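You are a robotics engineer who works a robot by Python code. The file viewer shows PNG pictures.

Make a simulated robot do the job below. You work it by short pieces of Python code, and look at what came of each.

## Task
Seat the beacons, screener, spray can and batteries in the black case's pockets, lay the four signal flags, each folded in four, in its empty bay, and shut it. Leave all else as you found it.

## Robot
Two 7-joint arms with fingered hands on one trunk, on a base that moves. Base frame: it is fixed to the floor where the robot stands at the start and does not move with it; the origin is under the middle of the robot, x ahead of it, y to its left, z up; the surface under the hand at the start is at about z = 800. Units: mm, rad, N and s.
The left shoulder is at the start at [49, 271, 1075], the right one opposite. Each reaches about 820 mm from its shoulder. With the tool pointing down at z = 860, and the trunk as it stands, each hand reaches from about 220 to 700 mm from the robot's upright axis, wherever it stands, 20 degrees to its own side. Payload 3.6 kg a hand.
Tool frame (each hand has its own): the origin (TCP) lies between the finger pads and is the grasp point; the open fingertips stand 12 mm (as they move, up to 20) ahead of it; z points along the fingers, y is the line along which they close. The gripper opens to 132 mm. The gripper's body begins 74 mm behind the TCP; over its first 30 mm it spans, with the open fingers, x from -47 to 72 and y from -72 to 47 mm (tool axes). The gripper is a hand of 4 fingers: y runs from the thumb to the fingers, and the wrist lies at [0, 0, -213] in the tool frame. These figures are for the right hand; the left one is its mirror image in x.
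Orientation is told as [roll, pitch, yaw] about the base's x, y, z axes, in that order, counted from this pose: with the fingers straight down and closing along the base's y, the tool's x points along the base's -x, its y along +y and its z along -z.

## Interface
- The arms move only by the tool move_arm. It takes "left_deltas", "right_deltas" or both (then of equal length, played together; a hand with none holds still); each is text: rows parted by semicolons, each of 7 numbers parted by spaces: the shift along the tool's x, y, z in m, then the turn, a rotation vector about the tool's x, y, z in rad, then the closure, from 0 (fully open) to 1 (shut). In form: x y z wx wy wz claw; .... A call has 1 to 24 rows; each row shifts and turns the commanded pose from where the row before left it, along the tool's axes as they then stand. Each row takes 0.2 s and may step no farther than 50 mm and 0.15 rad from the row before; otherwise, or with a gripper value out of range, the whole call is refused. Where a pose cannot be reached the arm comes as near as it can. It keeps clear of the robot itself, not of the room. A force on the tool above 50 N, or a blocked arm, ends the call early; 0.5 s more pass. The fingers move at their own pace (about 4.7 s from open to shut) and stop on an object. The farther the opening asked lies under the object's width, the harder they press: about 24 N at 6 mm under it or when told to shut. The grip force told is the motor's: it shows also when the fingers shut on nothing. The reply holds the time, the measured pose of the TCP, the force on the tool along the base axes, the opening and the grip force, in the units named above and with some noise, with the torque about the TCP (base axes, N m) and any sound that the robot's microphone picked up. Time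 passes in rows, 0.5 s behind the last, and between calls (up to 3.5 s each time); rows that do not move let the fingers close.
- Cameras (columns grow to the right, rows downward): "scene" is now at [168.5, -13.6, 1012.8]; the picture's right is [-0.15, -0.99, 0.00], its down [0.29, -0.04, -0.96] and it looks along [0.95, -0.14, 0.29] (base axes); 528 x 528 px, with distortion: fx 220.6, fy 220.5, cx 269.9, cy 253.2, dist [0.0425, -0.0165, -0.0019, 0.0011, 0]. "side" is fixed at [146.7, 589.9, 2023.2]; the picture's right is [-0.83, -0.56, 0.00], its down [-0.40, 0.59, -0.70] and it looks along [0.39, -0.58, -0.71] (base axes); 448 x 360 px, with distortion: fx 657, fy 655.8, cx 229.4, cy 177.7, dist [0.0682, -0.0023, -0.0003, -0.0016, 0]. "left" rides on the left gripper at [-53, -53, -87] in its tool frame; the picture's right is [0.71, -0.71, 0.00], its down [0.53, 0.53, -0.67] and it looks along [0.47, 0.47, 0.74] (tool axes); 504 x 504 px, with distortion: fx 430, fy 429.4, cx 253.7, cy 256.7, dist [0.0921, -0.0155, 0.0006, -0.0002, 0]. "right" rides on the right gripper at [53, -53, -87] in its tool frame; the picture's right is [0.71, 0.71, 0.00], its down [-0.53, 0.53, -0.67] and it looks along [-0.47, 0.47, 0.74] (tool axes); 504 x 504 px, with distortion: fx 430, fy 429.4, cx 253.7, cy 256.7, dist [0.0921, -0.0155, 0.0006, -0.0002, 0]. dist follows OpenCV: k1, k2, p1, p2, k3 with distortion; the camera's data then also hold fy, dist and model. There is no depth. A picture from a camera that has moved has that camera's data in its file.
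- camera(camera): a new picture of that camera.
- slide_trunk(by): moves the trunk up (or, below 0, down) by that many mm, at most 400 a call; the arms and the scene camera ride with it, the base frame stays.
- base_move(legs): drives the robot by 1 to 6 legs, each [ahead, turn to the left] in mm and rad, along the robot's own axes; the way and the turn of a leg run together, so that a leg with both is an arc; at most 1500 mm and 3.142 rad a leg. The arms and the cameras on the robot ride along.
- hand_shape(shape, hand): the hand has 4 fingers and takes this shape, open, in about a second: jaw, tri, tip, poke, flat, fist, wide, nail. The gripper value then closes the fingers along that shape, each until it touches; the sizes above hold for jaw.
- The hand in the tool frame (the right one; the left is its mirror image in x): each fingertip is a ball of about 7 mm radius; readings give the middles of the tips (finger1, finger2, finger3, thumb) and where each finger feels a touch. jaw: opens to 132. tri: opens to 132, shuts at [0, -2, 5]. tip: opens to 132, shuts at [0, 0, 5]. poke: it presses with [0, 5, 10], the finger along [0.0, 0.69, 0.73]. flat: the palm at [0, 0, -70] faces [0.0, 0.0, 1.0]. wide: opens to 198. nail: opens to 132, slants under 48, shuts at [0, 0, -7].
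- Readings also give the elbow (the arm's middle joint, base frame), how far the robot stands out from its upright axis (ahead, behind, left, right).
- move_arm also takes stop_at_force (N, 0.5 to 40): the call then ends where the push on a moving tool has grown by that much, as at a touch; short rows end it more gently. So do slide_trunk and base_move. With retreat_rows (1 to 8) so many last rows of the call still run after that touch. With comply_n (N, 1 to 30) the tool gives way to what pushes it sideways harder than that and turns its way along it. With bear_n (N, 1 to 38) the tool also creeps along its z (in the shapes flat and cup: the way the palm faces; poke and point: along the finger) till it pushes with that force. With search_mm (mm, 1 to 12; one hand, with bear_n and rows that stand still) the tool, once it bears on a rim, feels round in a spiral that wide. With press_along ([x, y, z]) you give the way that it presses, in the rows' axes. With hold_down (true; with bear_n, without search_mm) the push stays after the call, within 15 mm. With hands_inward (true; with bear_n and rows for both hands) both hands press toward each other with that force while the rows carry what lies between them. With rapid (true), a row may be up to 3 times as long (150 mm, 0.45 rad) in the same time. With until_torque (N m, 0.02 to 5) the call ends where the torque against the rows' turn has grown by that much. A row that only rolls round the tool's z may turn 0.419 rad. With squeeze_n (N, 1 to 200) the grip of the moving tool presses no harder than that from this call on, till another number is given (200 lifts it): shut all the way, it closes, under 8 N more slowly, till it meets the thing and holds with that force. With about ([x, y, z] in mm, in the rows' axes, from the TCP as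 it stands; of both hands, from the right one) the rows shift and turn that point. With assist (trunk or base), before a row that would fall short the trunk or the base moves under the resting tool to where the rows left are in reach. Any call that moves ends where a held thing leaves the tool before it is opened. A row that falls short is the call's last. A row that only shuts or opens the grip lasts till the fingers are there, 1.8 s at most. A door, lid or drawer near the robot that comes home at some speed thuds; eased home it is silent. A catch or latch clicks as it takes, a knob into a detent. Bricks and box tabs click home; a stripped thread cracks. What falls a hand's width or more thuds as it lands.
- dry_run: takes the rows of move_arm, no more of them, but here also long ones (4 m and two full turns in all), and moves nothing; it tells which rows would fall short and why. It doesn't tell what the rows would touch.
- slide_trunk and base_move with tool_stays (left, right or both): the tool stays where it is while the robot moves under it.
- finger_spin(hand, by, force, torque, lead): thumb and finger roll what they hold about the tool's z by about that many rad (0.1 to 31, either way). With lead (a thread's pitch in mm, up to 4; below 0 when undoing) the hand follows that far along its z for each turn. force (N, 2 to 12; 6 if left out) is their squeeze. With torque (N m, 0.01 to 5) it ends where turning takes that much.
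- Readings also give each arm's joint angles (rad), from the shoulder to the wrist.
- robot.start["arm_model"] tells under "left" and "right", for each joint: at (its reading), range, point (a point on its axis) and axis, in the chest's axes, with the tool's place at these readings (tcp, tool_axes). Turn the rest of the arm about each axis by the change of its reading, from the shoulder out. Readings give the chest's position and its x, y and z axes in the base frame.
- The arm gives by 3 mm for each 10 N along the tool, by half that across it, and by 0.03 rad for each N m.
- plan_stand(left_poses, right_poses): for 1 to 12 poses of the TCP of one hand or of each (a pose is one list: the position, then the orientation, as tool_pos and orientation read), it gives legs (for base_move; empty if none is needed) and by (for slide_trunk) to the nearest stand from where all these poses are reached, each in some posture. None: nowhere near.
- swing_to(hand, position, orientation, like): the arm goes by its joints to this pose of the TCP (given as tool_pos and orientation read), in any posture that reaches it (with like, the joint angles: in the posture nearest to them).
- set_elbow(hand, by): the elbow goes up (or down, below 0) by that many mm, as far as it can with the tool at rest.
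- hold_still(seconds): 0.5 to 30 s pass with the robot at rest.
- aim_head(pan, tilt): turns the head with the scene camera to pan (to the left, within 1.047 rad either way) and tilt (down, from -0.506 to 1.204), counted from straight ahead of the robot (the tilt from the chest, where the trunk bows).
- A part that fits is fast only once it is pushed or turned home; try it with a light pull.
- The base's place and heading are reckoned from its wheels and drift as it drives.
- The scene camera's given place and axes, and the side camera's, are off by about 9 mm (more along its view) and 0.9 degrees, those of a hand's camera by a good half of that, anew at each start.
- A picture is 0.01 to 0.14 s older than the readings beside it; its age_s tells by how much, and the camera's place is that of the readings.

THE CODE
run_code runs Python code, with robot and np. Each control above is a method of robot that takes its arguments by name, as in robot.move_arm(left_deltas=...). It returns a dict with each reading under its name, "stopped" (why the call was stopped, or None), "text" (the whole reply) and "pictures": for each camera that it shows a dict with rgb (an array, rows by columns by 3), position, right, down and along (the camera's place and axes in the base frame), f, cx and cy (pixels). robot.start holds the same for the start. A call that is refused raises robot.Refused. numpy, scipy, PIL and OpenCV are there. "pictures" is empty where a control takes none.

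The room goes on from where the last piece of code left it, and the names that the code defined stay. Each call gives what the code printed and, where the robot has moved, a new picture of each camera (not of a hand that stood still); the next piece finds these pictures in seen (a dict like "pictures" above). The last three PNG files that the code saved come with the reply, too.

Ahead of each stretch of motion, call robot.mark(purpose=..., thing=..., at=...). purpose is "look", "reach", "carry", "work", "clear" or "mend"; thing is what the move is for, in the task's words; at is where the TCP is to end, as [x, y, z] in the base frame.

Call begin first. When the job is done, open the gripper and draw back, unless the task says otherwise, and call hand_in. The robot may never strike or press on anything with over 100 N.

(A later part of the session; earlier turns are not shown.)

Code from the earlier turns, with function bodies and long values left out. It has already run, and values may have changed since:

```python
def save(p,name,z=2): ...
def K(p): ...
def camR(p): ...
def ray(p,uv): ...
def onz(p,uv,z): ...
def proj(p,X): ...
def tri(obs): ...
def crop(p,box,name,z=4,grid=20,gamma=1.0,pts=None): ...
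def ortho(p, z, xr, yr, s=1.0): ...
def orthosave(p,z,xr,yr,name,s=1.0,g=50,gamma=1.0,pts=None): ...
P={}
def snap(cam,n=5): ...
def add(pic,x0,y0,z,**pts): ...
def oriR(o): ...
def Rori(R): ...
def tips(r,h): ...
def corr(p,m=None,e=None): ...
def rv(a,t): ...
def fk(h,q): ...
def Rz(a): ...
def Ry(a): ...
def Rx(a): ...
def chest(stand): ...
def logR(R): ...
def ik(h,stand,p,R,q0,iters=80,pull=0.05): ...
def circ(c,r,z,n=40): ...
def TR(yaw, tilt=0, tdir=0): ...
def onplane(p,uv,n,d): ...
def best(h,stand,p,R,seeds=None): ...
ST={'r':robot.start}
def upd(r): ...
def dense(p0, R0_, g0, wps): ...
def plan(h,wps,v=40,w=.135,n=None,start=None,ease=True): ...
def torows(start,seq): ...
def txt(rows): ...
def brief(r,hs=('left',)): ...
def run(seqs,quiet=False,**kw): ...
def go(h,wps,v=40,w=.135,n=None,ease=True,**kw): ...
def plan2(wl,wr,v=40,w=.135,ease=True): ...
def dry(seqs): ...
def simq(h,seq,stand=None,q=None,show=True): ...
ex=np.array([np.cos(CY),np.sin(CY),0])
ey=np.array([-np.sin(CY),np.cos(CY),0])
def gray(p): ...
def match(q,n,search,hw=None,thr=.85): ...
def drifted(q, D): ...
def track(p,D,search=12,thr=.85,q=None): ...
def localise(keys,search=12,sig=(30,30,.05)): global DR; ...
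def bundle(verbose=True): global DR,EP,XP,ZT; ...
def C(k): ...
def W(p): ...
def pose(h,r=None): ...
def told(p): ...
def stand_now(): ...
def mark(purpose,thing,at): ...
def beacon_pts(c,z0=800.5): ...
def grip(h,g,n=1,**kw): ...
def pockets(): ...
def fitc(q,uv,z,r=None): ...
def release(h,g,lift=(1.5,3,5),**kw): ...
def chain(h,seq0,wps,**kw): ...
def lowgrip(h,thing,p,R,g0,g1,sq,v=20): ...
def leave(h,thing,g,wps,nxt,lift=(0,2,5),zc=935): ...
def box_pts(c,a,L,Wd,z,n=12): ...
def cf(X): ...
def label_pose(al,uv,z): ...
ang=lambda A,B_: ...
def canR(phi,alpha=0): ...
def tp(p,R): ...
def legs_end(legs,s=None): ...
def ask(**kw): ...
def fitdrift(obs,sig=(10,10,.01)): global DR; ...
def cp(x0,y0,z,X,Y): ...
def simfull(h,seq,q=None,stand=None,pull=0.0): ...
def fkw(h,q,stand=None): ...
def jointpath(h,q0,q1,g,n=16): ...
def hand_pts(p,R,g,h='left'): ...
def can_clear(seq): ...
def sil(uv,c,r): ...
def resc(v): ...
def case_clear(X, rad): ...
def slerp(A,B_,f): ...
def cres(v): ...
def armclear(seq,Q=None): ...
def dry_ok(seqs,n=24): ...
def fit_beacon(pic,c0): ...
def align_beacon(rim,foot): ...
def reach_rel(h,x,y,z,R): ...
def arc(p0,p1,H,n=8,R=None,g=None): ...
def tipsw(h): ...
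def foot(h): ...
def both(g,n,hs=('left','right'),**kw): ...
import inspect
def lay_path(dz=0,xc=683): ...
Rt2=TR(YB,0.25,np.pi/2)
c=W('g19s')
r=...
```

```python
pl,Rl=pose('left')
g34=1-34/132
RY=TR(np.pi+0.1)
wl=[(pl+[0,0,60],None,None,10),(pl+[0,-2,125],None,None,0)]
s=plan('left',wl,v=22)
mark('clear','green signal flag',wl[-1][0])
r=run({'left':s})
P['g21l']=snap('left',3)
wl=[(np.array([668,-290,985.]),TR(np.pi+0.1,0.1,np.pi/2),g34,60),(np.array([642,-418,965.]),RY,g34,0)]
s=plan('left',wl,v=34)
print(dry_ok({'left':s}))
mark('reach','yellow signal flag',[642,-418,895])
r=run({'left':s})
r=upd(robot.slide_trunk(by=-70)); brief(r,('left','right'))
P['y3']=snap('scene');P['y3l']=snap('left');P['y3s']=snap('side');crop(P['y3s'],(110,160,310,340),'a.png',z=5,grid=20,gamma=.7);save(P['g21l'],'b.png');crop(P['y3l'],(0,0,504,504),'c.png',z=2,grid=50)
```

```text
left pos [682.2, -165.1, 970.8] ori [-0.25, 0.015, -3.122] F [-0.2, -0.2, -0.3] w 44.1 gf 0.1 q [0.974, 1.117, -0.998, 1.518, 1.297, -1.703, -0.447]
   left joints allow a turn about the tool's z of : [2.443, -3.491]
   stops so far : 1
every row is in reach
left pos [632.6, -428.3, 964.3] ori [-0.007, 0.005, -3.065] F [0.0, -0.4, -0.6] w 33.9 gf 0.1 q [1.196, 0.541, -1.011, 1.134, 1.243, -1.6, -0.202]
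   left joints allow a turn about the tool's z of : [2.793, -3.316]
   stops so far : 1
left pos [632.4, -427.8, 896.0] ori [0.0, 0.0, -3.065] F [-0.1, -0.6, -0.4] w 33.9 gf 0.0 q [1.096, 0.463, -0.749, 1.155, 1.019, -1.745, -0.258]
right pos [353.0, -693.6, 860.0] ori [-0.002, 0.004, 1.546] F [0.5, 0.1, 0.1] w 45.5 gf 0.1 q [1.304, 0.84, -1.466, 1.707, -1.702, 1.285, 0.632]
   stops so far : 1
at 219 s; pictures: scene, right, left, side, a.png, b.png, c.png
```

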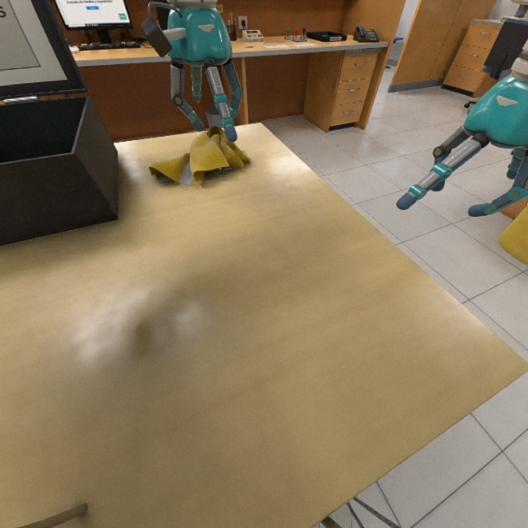

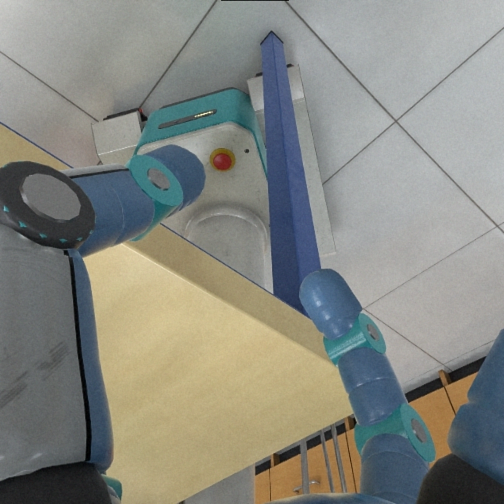

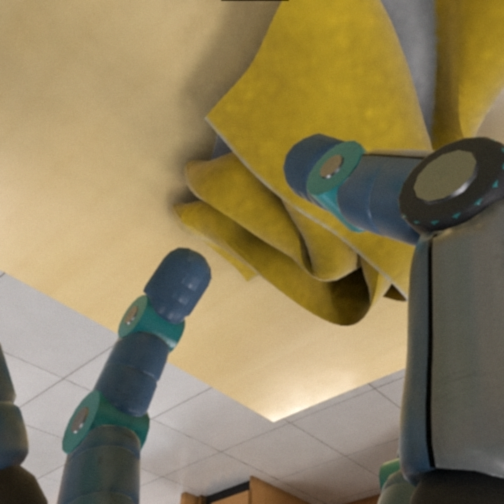

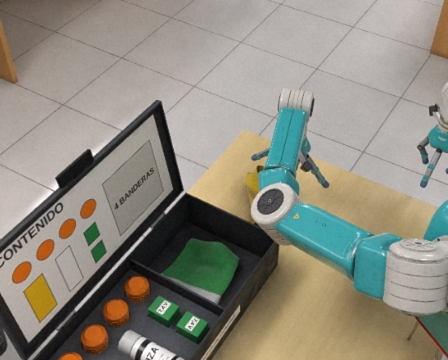

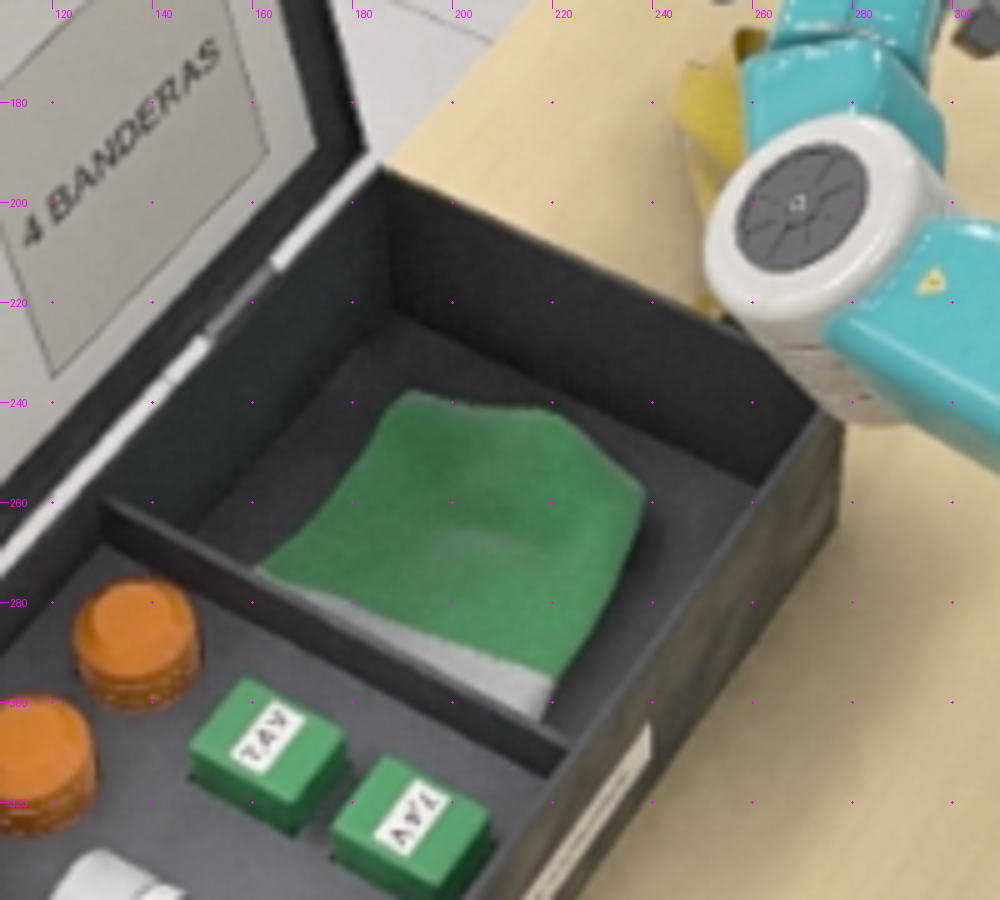

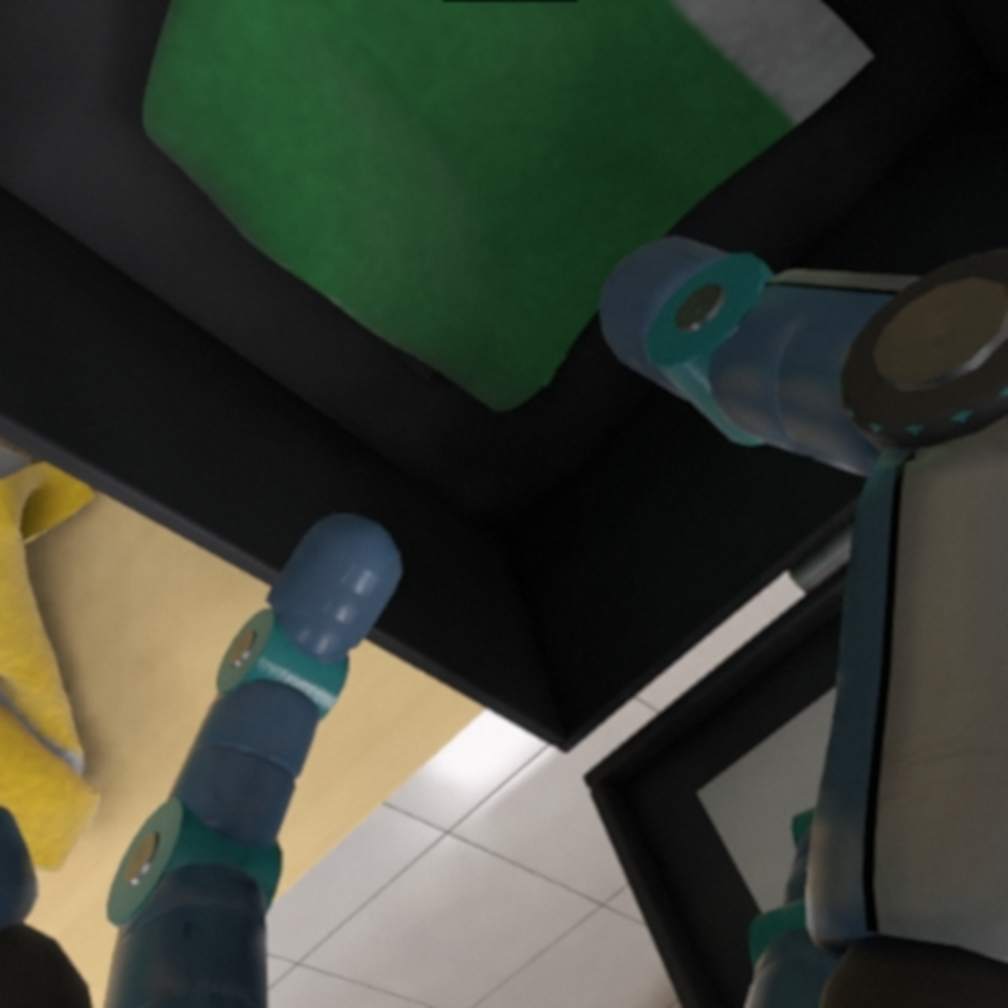

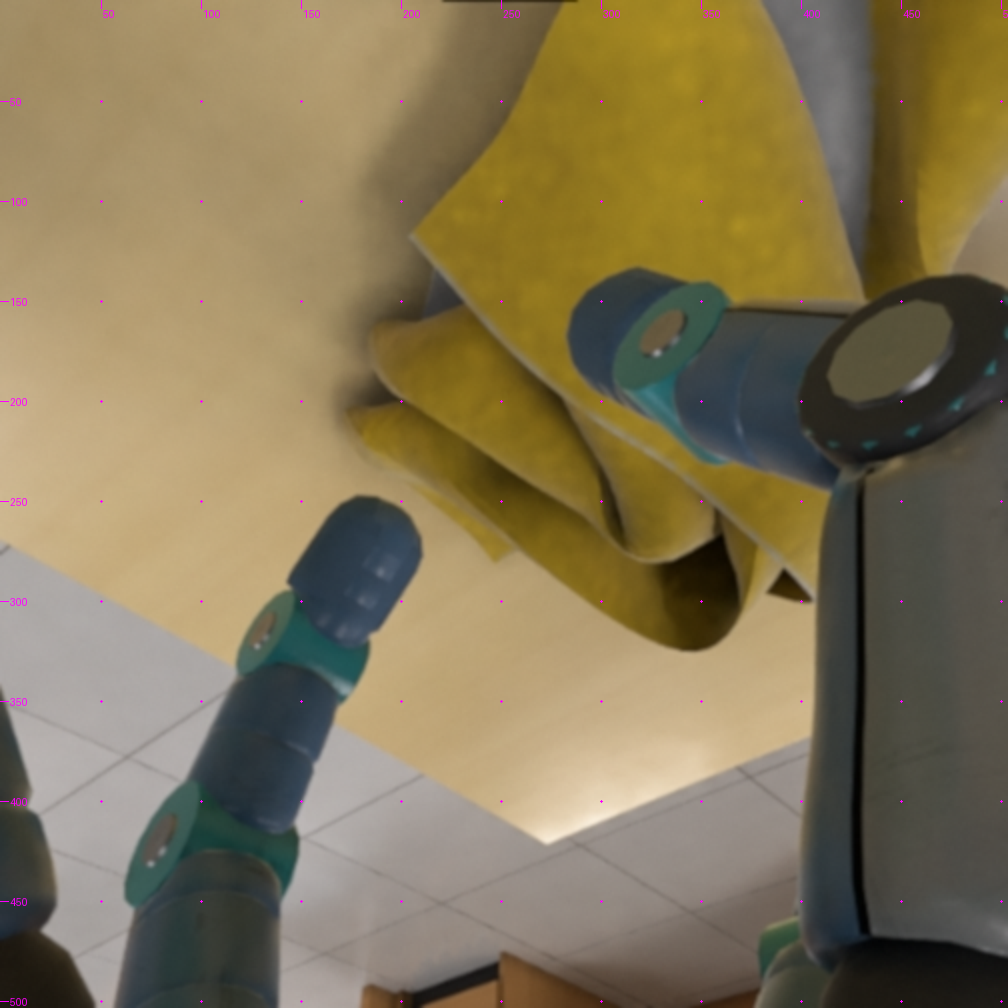

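```python
crop(P['y3'],(140,115,260,200),'a.png',z=9,grid=10)
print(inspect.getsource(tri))
c=W('y3l')
print('A',tri([c,W('y0'),W('y0s')],[(205,117),(233,197.3),(292.5,193)]) if True else '')
for nm,uv in dict(A=(205,117),e1=(248,68),e2=(280,0),gr=(212,155),gr2=(217,130),gr3=(232,150),f=(185,165),e3=(250,172),e4=(300,213)).items():
    print(nm,[onz(c,uv,z).round(0) for z in (803,812,820,830)])
```

```text
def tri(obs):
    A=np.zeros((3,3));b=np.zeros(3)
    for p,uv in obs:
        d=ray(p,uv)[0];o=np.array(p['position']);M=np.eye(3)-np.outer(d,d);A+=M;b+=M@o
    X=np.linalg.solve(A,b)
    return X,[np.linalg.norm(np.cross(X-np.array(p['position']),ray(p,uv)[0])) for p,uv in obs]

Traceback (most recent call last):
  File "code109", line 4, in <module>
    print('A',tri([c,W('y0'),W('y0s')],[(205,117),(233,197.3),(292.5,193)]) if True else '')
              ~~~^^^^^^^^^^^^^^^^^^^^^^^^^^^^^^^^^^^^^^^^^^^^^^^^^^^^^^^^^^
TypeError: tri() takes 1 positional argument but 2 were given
at 219 s; pictures: a.png
```

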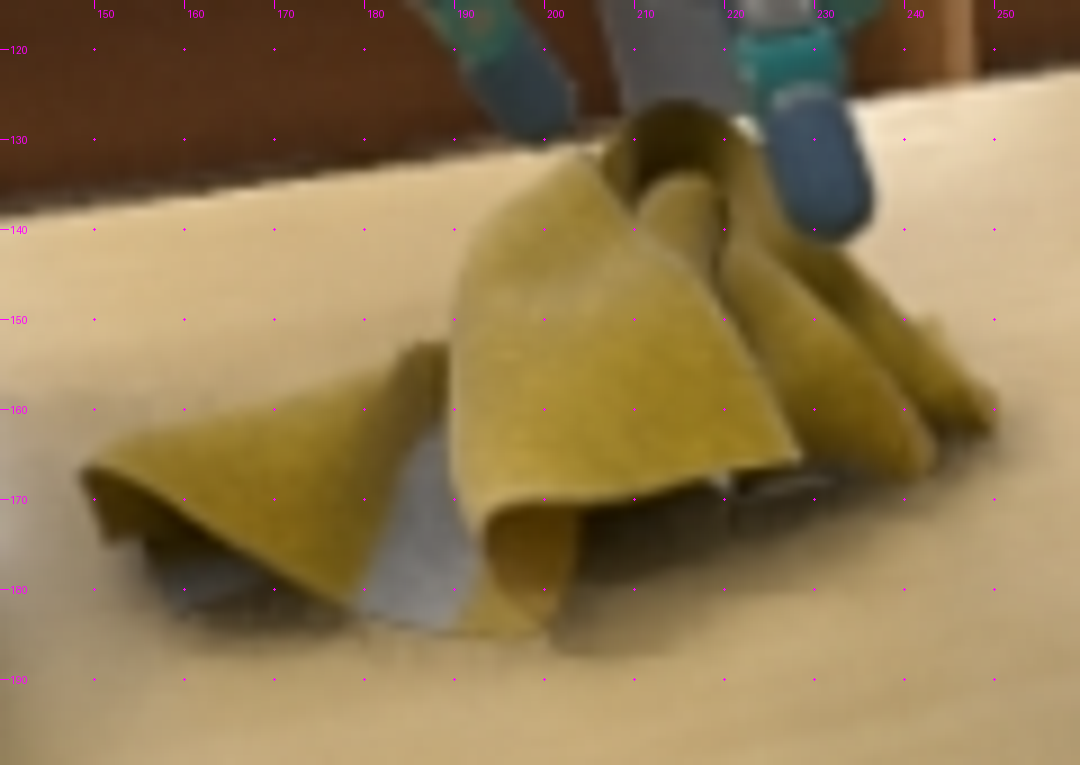

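```python
c=W('y3l')
print('A',tri([(c,(205,117)),(W('y0'),(233,197.3)),(W('y0s'),(292.5,193)),(W('y3'),(228.5,165.5))]))
print('f',tri([(c,(185,168)),(W('y0'),(245.5,195)),(W('y3'),(243,166))]))
for nm,uv in dict(A=(205,117),e1=(248,68),e2=(280,0),gr=(212,155),gr2=(217,130),gr3=(232,150),f=(185,165),e3=(250,172),e4=(300,213)).items():
    print(nm,[onz(c,uv,z).round(0) for z in (803,812,820,830)])
for uv in [(219.5,168.5),(232,168),(201,183),(194,172),(203.5,171)]:
    print(uv,[onz(W('y3'),uv,z).round(0) for z in (803,812,820,830)])
```

```text
A (array([ 634.722, -434.29 ,  819.466]), [np.float64(3.0294116409439638), np.float64(1.2654598759746263), np.float64(2.1341793555856747), np.float64(0.9381902757195172)])
f (array([ 650.805, -466.171,  804.841]), [np.float64(4.427989225564871), np.float64(2.545493186179273), np.float64(1.9445085647429046)])
A [array([ 638., -437.,  803.]), array([ 636., -434.,  812.]), array([ 633., -431.,  820.]), array([ 631., -427.,  830.])]
e1 [array([ 634., -410.,  803.]), array([ 632., -408.,  812.]), array([ 630., -406.,  820.]), array([ 627., -404.,  830.])]
e2 [array([ 624., -386.,  803.]), array([ 622., -385.,  812.]), array([ 620., -384.,  820.]), array([ 618., -383.,  830.])]
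gr [array([ 653., -447.,  803.]), array([ 650., -444.,  812.]), array([ 647., -440.,  820.]), array([ 644., -436.,  830.])]
gr2 [array([ 646., -437.,  803.]), array([ 643., -434.,  812.]), array([ 640., -431.,  820.]), array([ 637., -427.,  830.])]
gr3 [array([ 657., -438.,  803.]), array([ 654., -435.,  812.]), array([ 651., -432.,  820.]), array([ 647., -428.,  830.])]
f [array([ 649., -461.,  803.]), array([ 646., -457.,  812.]), array([ 643., -453.,  820.]), array([ 640., -448.,  830.])]
e3 [array([ 672., -439.,  803.]), array([ 667., -436.,  812.]), array([ 664., -433.,  820.]), array([ 659., -429.,  830.])]
e4 [array([ 707., -435.,  803.]), array([ 701., -431.,  812.]), array([ 696., -429.,  820.]), array([ 689., -425.,  830.])]
(219.5, 168.5) [array([ 661., -420.,  803.]), array([ 644., -418.,  812.]), array([ 629., -416.,  820.]), array([ 610., -413.,  830.])]
(232, 168) [array([ 655., -445.,  803.]), array([ 638., -442.,  812.]), array([ 623., -439.,  820.]), array([ 605., -436.,  830.])]
(201, 183) [array([ 619., -375.,  803.]), array([ 604., -375.,  812.]), array([ 590., -374.,  820.]), array([ 573., -374.,  830.])]
(194, 172) [array([ 664., -369.,  803.]), array([ 647., -369.,  812.]), array([ 631., -368.,  820.]), array([ 612., -368.,  830.])]
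(203.5, 171) [array([ 662., -388.,  803.]), array([ 645., -387.,  812.]), array([ 630., -386.,  820.]), array([ 611., -384.,  830.])]
at 219 s; pictures: none, as the robot has not moved
```

```python
p,R=pose('left')
def toolpt(c,uv,xoff):
    d=ray(c,uv)[0];o=np.array(c['position']);ol=R.T@(o-p);dl=R.T@d;t=(xoff-ol[0])/dl[0];return (ol+t*dl)
c=W('y3l')
for nm,uv,xo in [('f2 knuckle disc',(445,178),-10),('f2 knuckle rimA',(470,137),-10),('f2 knuckle rimB',(400,205),-10),('f2 dip disc',(332,167),-8),('f2 tip',(312,163),0),('th dip',(130,315),-8),('th knuckle',(80,420),-10),('th tip',(182,275),0)]:
    print(nm,toolpt(c,uv,xo).round(1))
print(ST['r']['left_fingertips'])
```

```text
f2 knuckle disc [-10.  -49.8 -40.1]
f2 knuckle rimA [-10.  -54.8 -35.7]
f2 knuckle rimB [-10.  -43.2 -39.6]
f2 dip disc [ -8.  -33.9 -15.3]
f2 tip [  0.  -25.3   6.9]
th dip [ -8.   36.4 -10.5]
th knuckle [-10.   42.4 -39.4]
th tip [ 0.  26.2  3.8]
[[-92.5, -0.6, -6.1], [0.2, 24.6, 5.0], [95.2, 0.1, -10.0], [-0.4, -24.9, 6.0]]
at 219 s; pictures: none, as the robot has not moved
```

```python
RE=TR(np.pi/2+0.2,0.75,0.2)
dE=np.array([np.cos(.2),np.sin(.2),0])
pE=np.array([646.5,-402,830.])
wl=[(pE-32*dE+[0,0,40],RE,g34,15),(pE-24*dE+[0,0,2],RE,g34,0)]
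s=plan('left',wl,v=22,w=.14)
s2=chain('left',s,[(pE,RE,g34,0)])
Q,E,PT=simfull('left',s2);print(len(s),dry_ok({'left':s2}),Q[-1].round(2),E.max());print(PT[-1].round(0))
sp=np.array([[95,0,-8],[-95,0,-8],[0,25,5],[0,-25,5]])
for a_ in s[::2]: print((a_[0]+sp@a_[1].T).round(0).tolist())
```

```text
15 every row is in reach [ 1.18  0.52 -1.45  1.48  0.56 -1.59 -1.09] 7.368459655309672e-05
[[ 194. -128. 1179.]
 [ 242.  -81. 1191.]
 [ 329.  -96. 1160.]
 [ 525. -158. 1081.]
 [ 537. -247. 1044.]
 [ 504. -431.  986.]
 [ 541. -423.  946.]]
[[736.0, -414.0, 905.0], [546.0, -421.0, 901.0], [642.0, -443.0, 889.0], [640.0, -393.0, 891.0]]
[[728.0, -436.0, 907.0], [543.0, -398.0, 889.0], [633.0, -440.0, 882.0], [642.0, -391.0, 889.0]]
[[715.0, -457.0, 907.0], [545.0, -375.0, 881.0], [624.0, -436.0, 875.0], [643.0, -391.0, 888.0]]
[[697.0, -475.0, 903.0], [553.0, -354.0, 875.0], [616.0, -430.0, 867.0], [643.0, -393.0, 887.0]]
[[674.0, -490.0, 896.0], [564.0, -336.0, 873.0], [609.0, -424.0, 860.0], [642.0, -396.0, 886.0]]
[[649.0, -499.0, 885.0], [579.0, -323.0, 874.0], [604.0, -417.0, 854.0], [639.0, -401.0, 885.0]]
[[632.0, -502.0, 861.0], [594.0, -316.0, 861.0], [604.0, -411.0, 834.0], [640.0, -403.0, 868.0]]
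[[637.0, -501.0, 838.0], [599.0, -315.0, 838.0], [608.0, -410.0, 811.0], [644.0, -402.0, 845.0]]
at 219 s; pictures: scene, side
```

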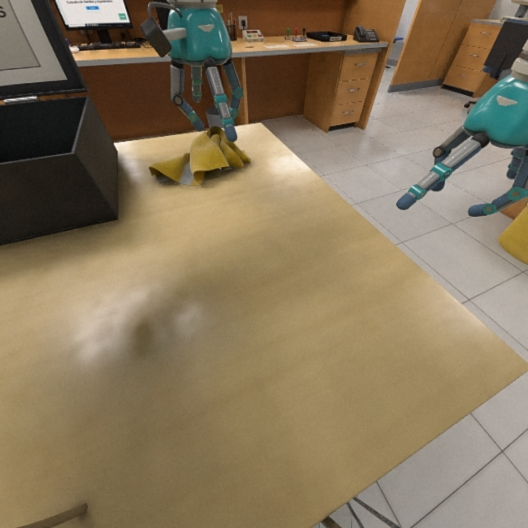

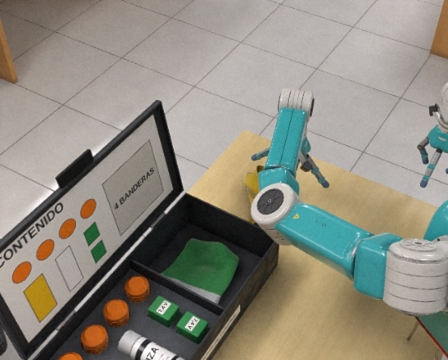

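```python
wl=[(pE-32*dE+[0,0,40],RE,g34,15),(pE-24*dE+[0,0,4],RE,g34,0)]
mark('reach','yellow signal flag',pE)
r=go('left',wl,v=22,w=.14)
P['y4']=snap('scene');P['y4l']=snap('left');crop(P['y4'],(140,115,260,210),'a.png',z=9,grid=10);crop(P['y4l'],(0,0,504,504),'c.png',z=2,grid=50)
print(tipsw('left').round(1))
```

```text
left pos [613.4, -416.3, 832.1] ori [-0.749, -0.002, 1.751] F [-0.1, -0.1, -0.6] w 33.9 gf 0.0 q [1.159, 0.483, -1.445, 1.508, 0.562, -1.651, -1.066]
   left joints allow a turn about the tool's z of : [2.443, -4.712]
   stops so far : 1
[[ 600.7 -317.3  837.2]
 [ 608.9 -410.3  811.7]
 [ 635.9 -501.7  839.2]
 [ 645.  -402.2  844.7]]
at 223 s; pictures: scene, left, side, a.png, c.png
```

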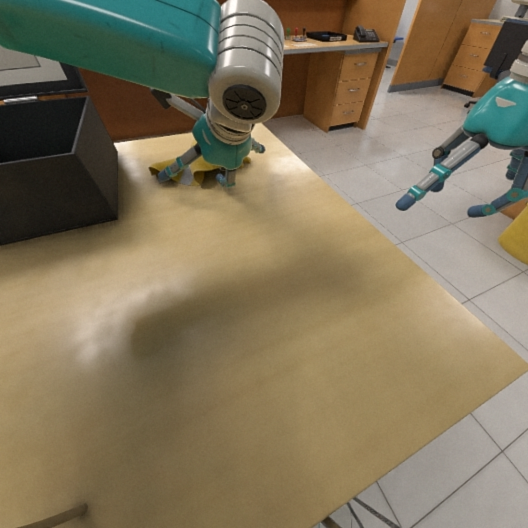

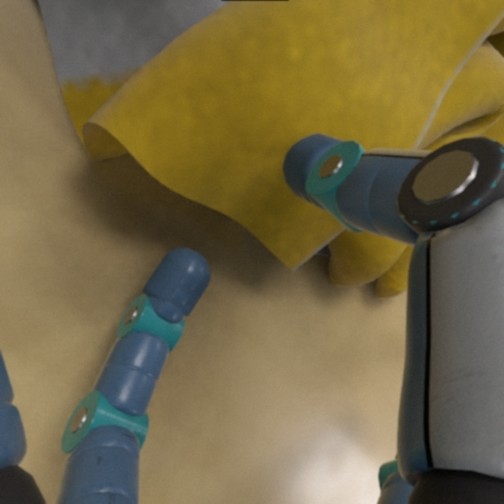

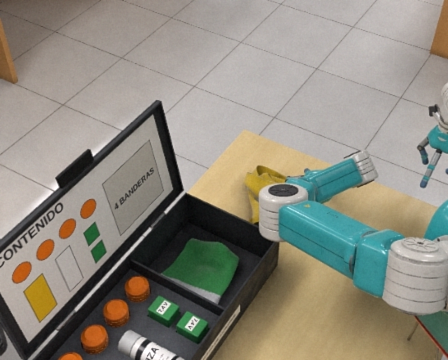

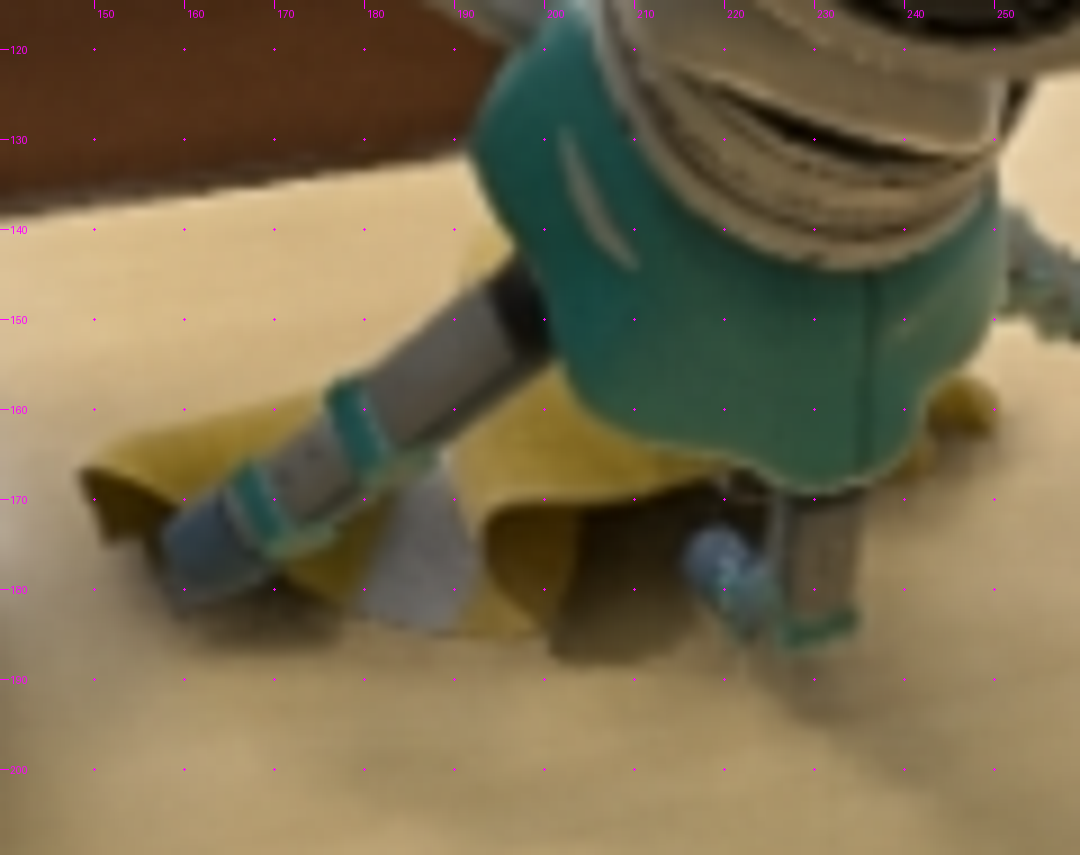

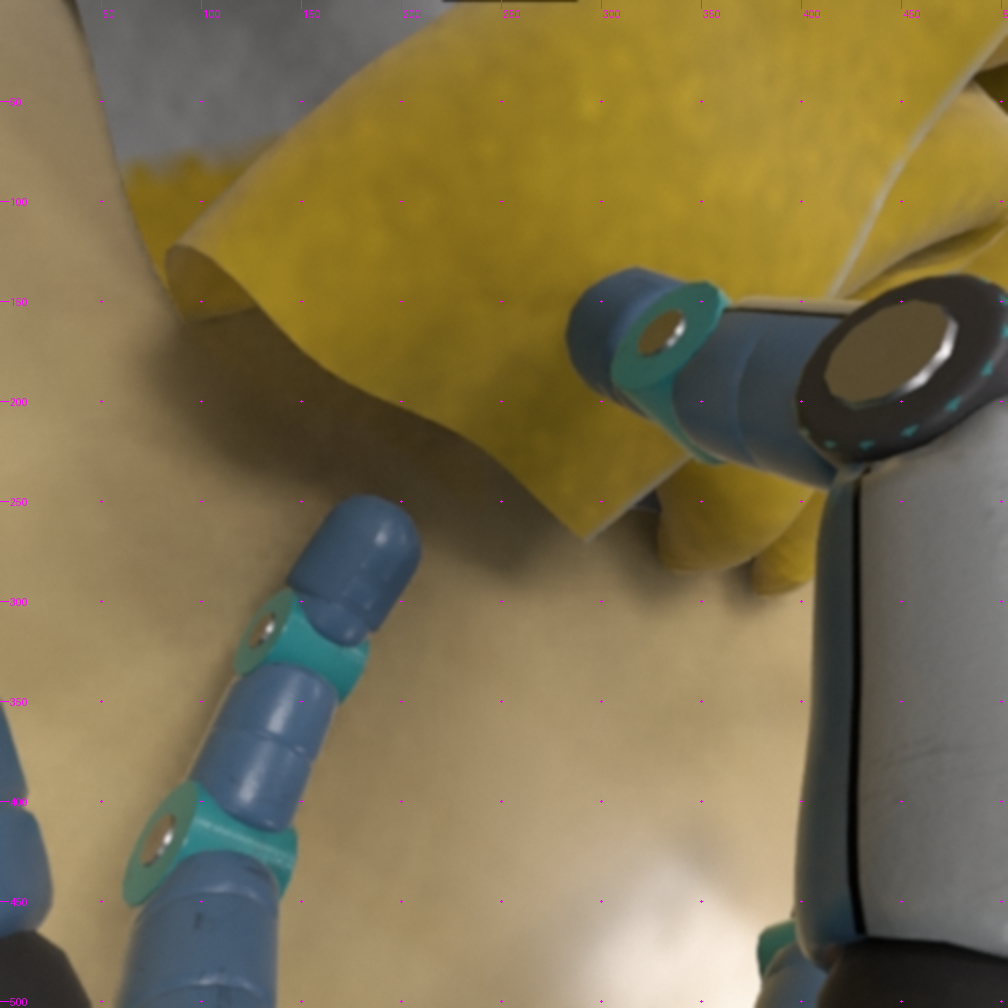

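```python
p,R=pose('left')
tgt=p+23*dE+[0,2,-1]
r=go('left',[(tgt,RE,g34,0)],v=8,stop_at_force=4)
if not r['stopped']:
    mark('work','yellow signal flag',tgt)
    r=grip('left',1.0,2)
P['y5']=snap('scene');P['y5l']=snap('left');crop(P['y5l'],(0,0,504,504),'c.png',z=2,grid=50)
```

```text
left pos [636.9, -409.7, 831.0] ori [-0.754, 0.002, 1.74] F [-0.3, -0.1, -0.5] w 33.9 gf 0.2 q [1.159, 0.515, -1.445, 1.475, 0.555, -1.59, -1.105]
   left joints allow a turn about the tool's z of : [2.269, -4.887]
   stops so far : 1
left pos [636.7, -409.7, 831.5] ori [-0.756, 0.0, 1.742] F [-0.4, 0.0, -0.5] w 0.0 gf 23.9 q [1.161, 0.515, -1.445, 1.477, 0.555, -1.592, -1.105]
   left_mean force : [-0.36, -0.08, -0.44]
   right_mean force : [0.19, 0.08, 0.05]
   left joints allow a turn about the tool's z of : [2.269, -4.887]
   stops so far : 1
tips [[-86.0, 0.1, -0.4], [-0.8, 8.7, 6.7], [85.4, 0.0, -0.9], [0.2, 1.2, 4.4]]
at 227 s; pictures: scene, left, side, c.png
```

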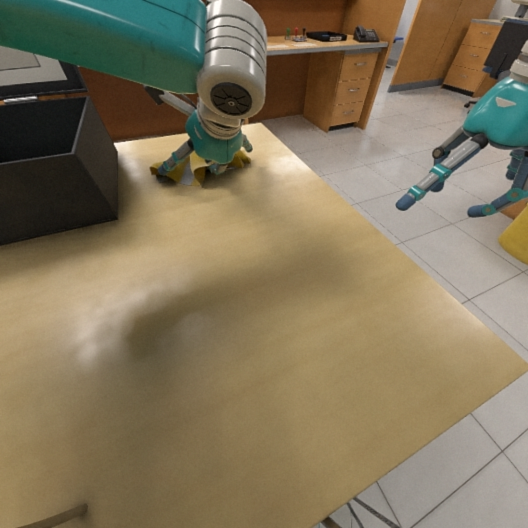

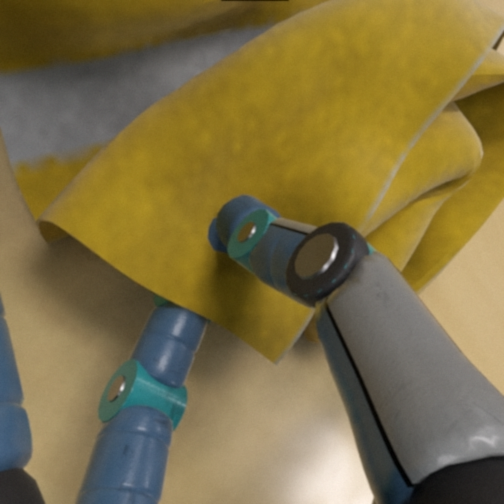

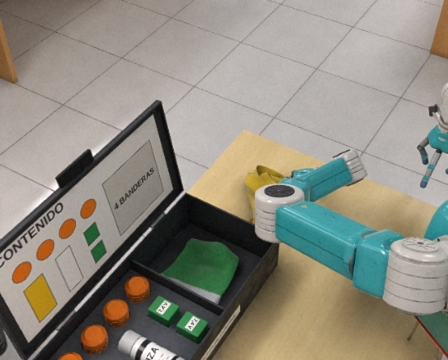

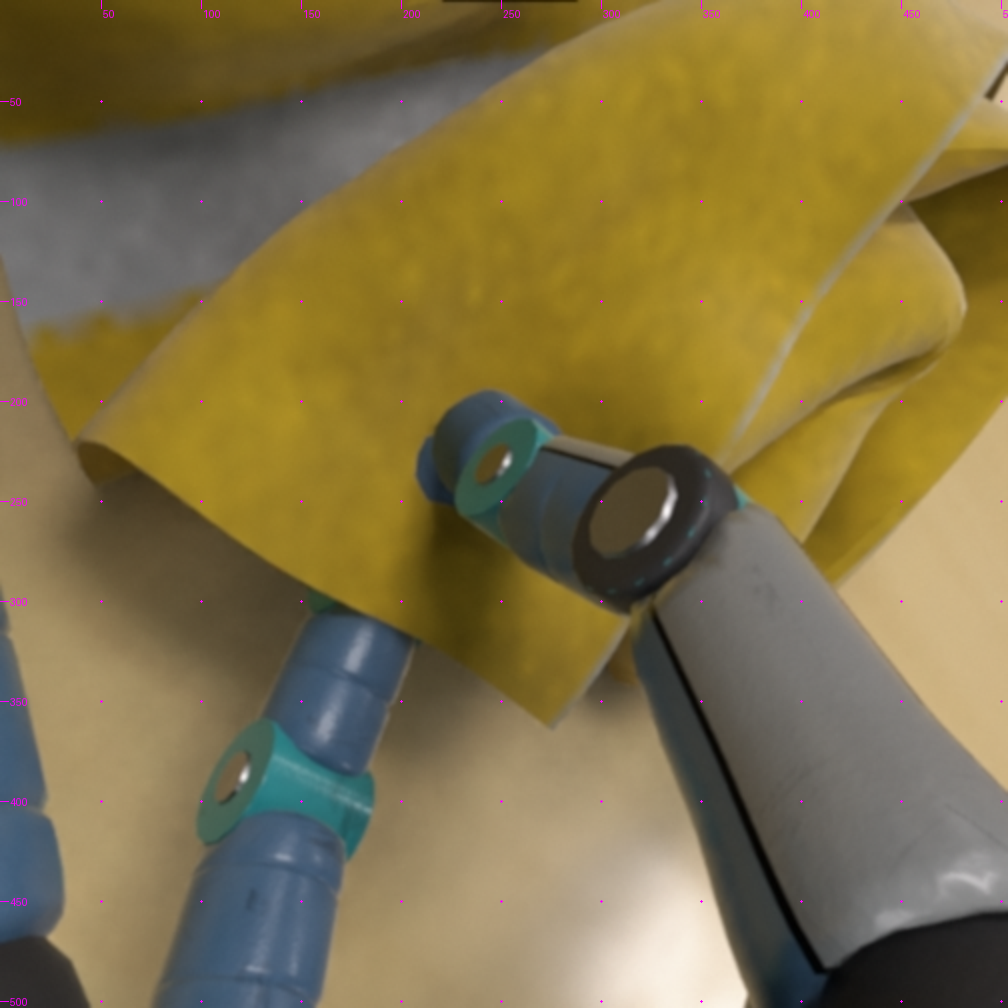

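```python
p,R=pose('left')
RU=TR(np.pi/2+0.2,0.15,0.2)
wl=[(p+[-8,0,70],TR(np.pi/2+0.2,0.6,0.2),1.0,40),(np.array([570,-400,1095.]),RU,1.0,0)]
s=plan('left',wl,v=22)
Q,E,PT=simfull('left',s);print(len(s),dry_ok({'left':s}),Q[-1].round(2),E.max())
mark('work','yellow signal flag',[570,-400,1165])
r=run({'left':s})
if not r['stopped']:
    r=upd(robot.slide_trunk(by=70)); brief(r,('left','right'))
P['y6']=snap('scene');P['y6l']=snap('left');P['y6s']=snap('side');crop(P['y6'],(80,0,330,270),'a.png',z=4,grid=20);crop(P['y6s'],(180,60,380,280),'b.png',z=4,grid=20)
```

```text
14 every row is in reach [ 1.47  0.72 -0.89  1.64  1.44 -1.97 -1.27] 6.838692370702361e-05
left pos [560.6, -408.4, 1094.9] ori [-0.148, -0.002, 1.743] F [-0.1, 0.0, -0.9] w 0.0 gf 23.7 q [1.635, 0.812, -1.175, 1.623, 1.62, -1.758, -1.281]
   left joints allow a turn about the tool's z of : [1.571, -4.189]
   stops so far : 1
left pos [561.6, -408.5, 1166.0] ori [-0.148, -0.002, 1.745] F [-0.3, -0.9, -0.3] w 0.0 gf 24.0 q [1.461, 0.714, -0.916, 1.602, 1.449, -1.948, -1.299]
right pos [354.2, -693.9, 929.5] ori [-0.002, 0.002, 1.546] F [-0.2, -0.4, 0.0] w 45.5 gf 0.1 q [1.171, 0.806, -1.3, 1.686, -1.789, 1.4, 0.6]
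   stops so far : 1
at 233 s; pictures: scene, right, left, side, a.png, b.png
```

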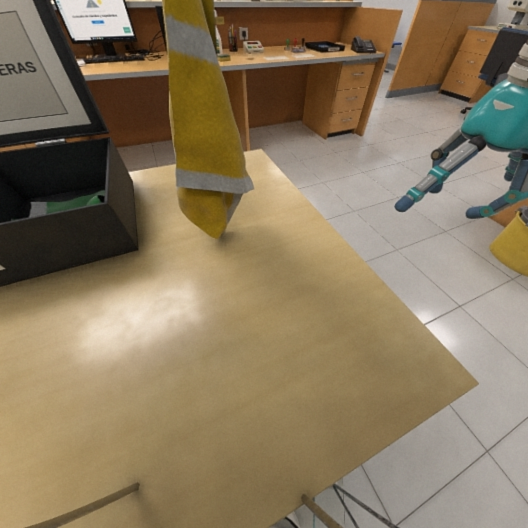

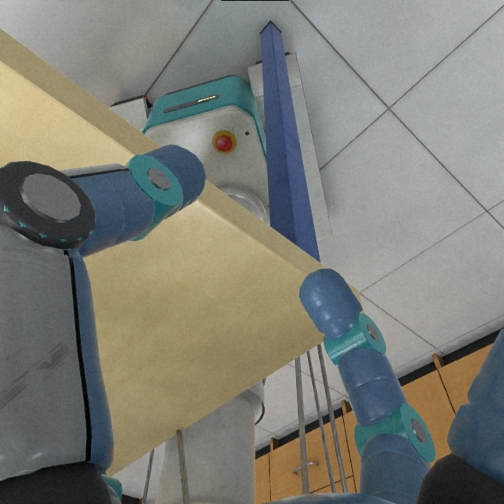

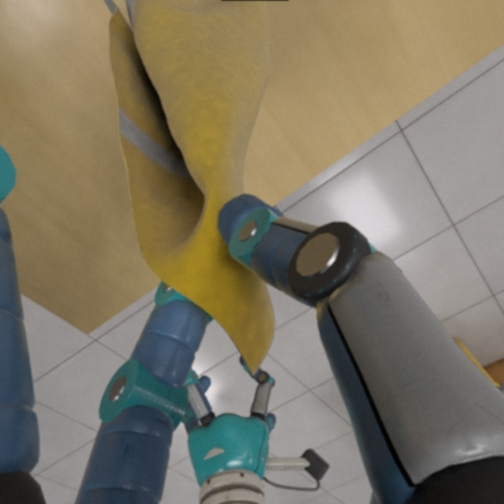

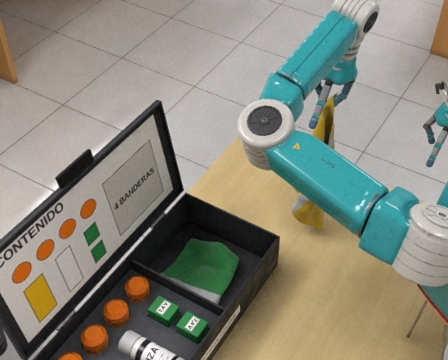

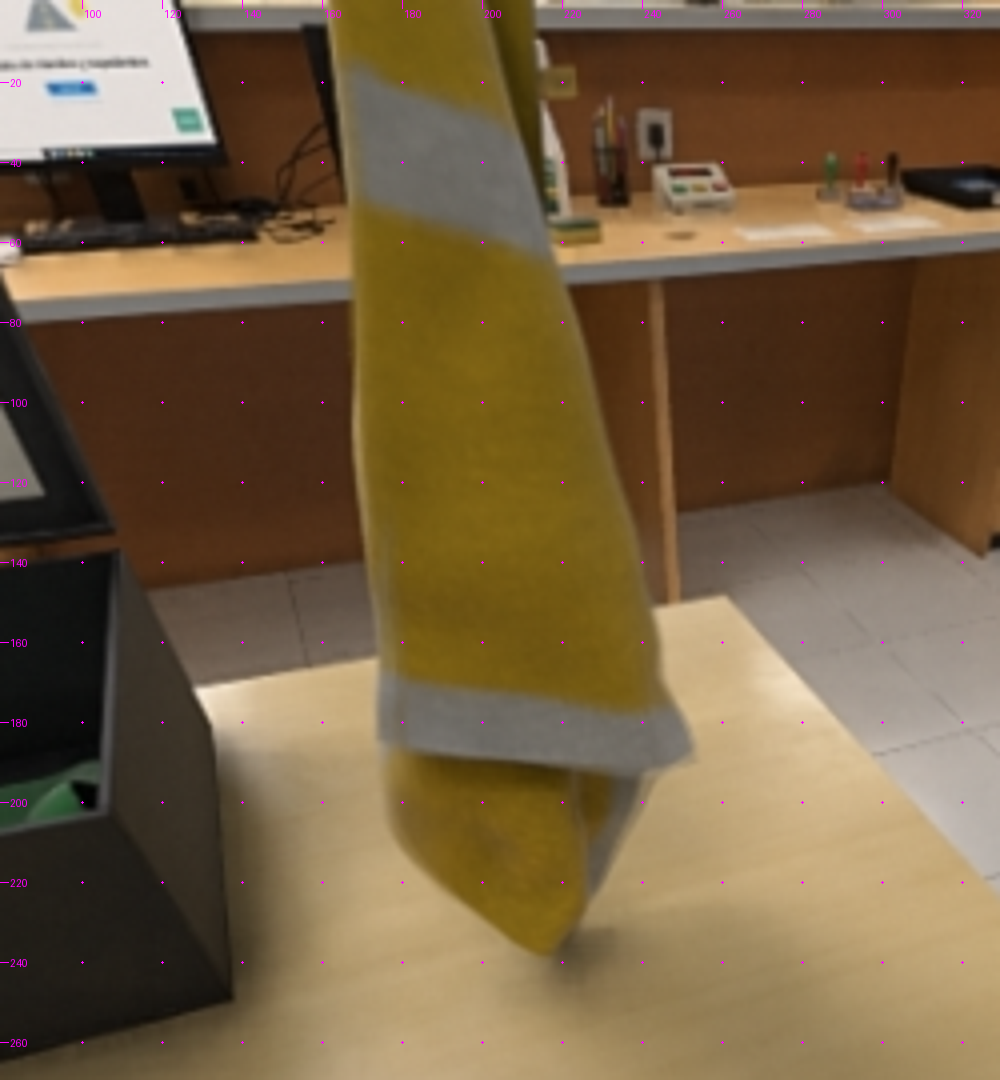

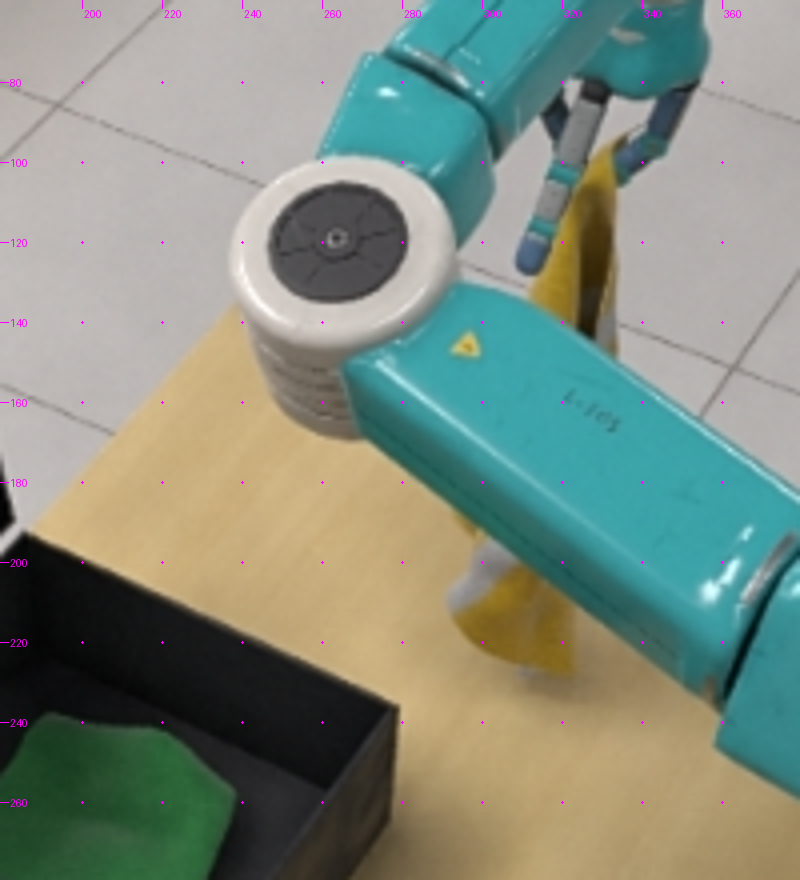

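```python
c=W('y6');pl,Rl=pose('left');pin=pl+5*Rl[:,2]
for nm,uv in dict(B=(252.5,186.5),Bl=(175,185),D=(216,238)).items():
    o=np.array(c['position']);d=ray(c,uv)[0]
    print(nm,[((o+t*d).round(0),round(np.linalg.norm(o+t*d-pin))) for t in (360,380,400,420,440,460)])
RH=TR(np.pi/2,1.45,np.pi/2)
wl=[(np.array([500,-395,1184.]),None,1.0,30),(np.array([435,-385,1184.]),TR(np.pi/2+0.2,0.3,-0.9),1.0,0)]
g44=1-44/132
wr=[(np.array([385,-610,950.]),TR(np.pi/2,0.9,np.pi/2),g44,50),(np.array([405,-505,940.]),RH,g44,0)]
S=plan2(wl,wr,v=20,w=.13)
print(len(S['left']),dry_ok(S))
for h in S:
    Q,E,PT=simfull(h,S[h]);print(h,Q[-1].round(2),E.max().round(1));print(PT[-1].round(0).tolist())
```

```text
B [(array([ 511., -446.,  918.]), 255), (array([ 527., -450.,  907.]), 262), (array([ 543., -455.,  897.]), 271), (array([ 559., -460.,  886.]), 282), (array([ 576., -464.,  875.]), 293), (array([ 592., -469.,  865.]), 305)]
Bl [(array([ 530., -336.,  932.]), 242), (array([ 547., -335.,  922.]), 249), (array([ 565., -334.,  912.]), 258), (array([ 582., -332.,  902.]), 268), (array([ 599., -331.,  892.]), 279), (array([ 616., -329.,  882.]), 291)]
D [(array([ 478., -372.,  861.]), 315), (array([ 493., -373.,  848.]), 325), (array([ 507., -373.,  834.]), 335), (array([ 521., -374.,  820.]), 346), (array([ 536., -374.,  806.]), 358), (array([ 550., -375.,  792.]), 370)]
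14 every row is in reach
left [ 1.41  0.75 -0.77  2.21  1.53 -1.88 -0.76] 0.0
[[190.0, -125.0, 1251.0], [238.0, -80.0, 1267.0], [332.0, -84.0, 1265.0], [549.0, -118.0, 1274.0], [516.0, -199.0, 1315.0], [396.0, -336.0, 1387.0], [406.0, -348.0, 1335.0]]
right [ 0.77  0.37 -0.88  1.01 -0.83  1.42 -0.22] 0.0
[[-20.0, -500.0, 1251.0], [-40.0, -564.0, 1257.0], [3.0, -618.0, 1193.0], [128.0, -729.0, 1050.0], [216.0, -740.0, 1010.0], [405.0, -716.0, 966.0], [405.0, -662.0, 959.0]]
at 234 s; pictures: scene, side
```

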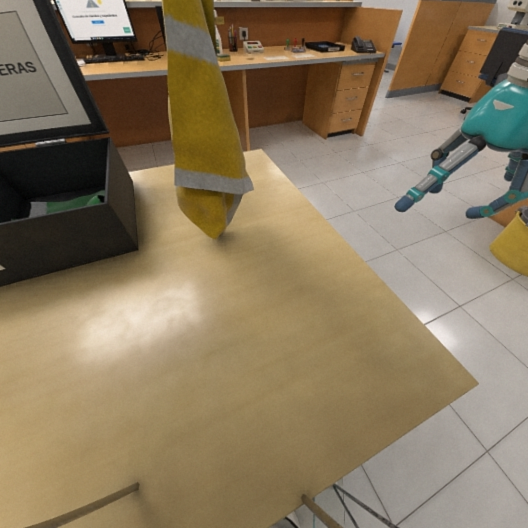

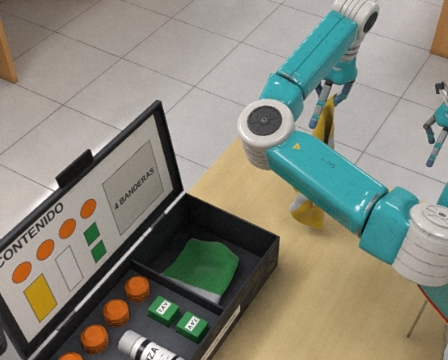

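```python
wl=[(np.array([520,-396,1184.]),None,1.0,30),(np.array([440,-385,1184.]),TR(np.pi/2+0.2,0.17,-0.3),1.0,0)]
wr=[(np.array([385,-610,955.]),TR(np.pi/2,0.9,np.pi/2),g44,50),(np.array([402,-510,946.]),RH,g44,0)]
S=plan2(wl,wr,v=20,w=.12)
t=dry_ok(S);print(t)
if 'every row' in t:
    mark('reach','yellow signal flag',[402,-510,946])
    r=run(S)
    r=upd(robot.hold_still(seconds=0.6)) if False else r
    P['y7']=snap('scene');P['y7l']=snap('left');P['y7r']=snap('right');P['y7s']=snap('side');save(P['y7'],'a.png');crop(P['y7r'],(0,0,504,504),'b.png',z=2,grid=50)
```

```text
every row is in reach
left pos [430.0, -389.4, 1184.0] ori [-0.145, 0.084, 1.741] F [-0.1, -0.3, -0.3] w 0.0 gf 23.9 q [1.723, 0.84, -1.14, 2.056, 1.761, -1.686, -0.827]
right pos [388.0, -513.0, 946.5] ori [0.01, -1.454, 1.538] F [1.3, -0.2, -0.4] w 45.5 gf 0.1 q [0.759, 0.389, -0.869, 1.049, -0.822, 1.428, -0.192]
   left joints allow a turn about the tool's z of : [2.094, -3.84]
   right joints allow a turn about the tool's z of : [4.014, -2.967]
   stops so far : 1
at 239 s; pictures: scene, right, left, side, a.png, b.png
```

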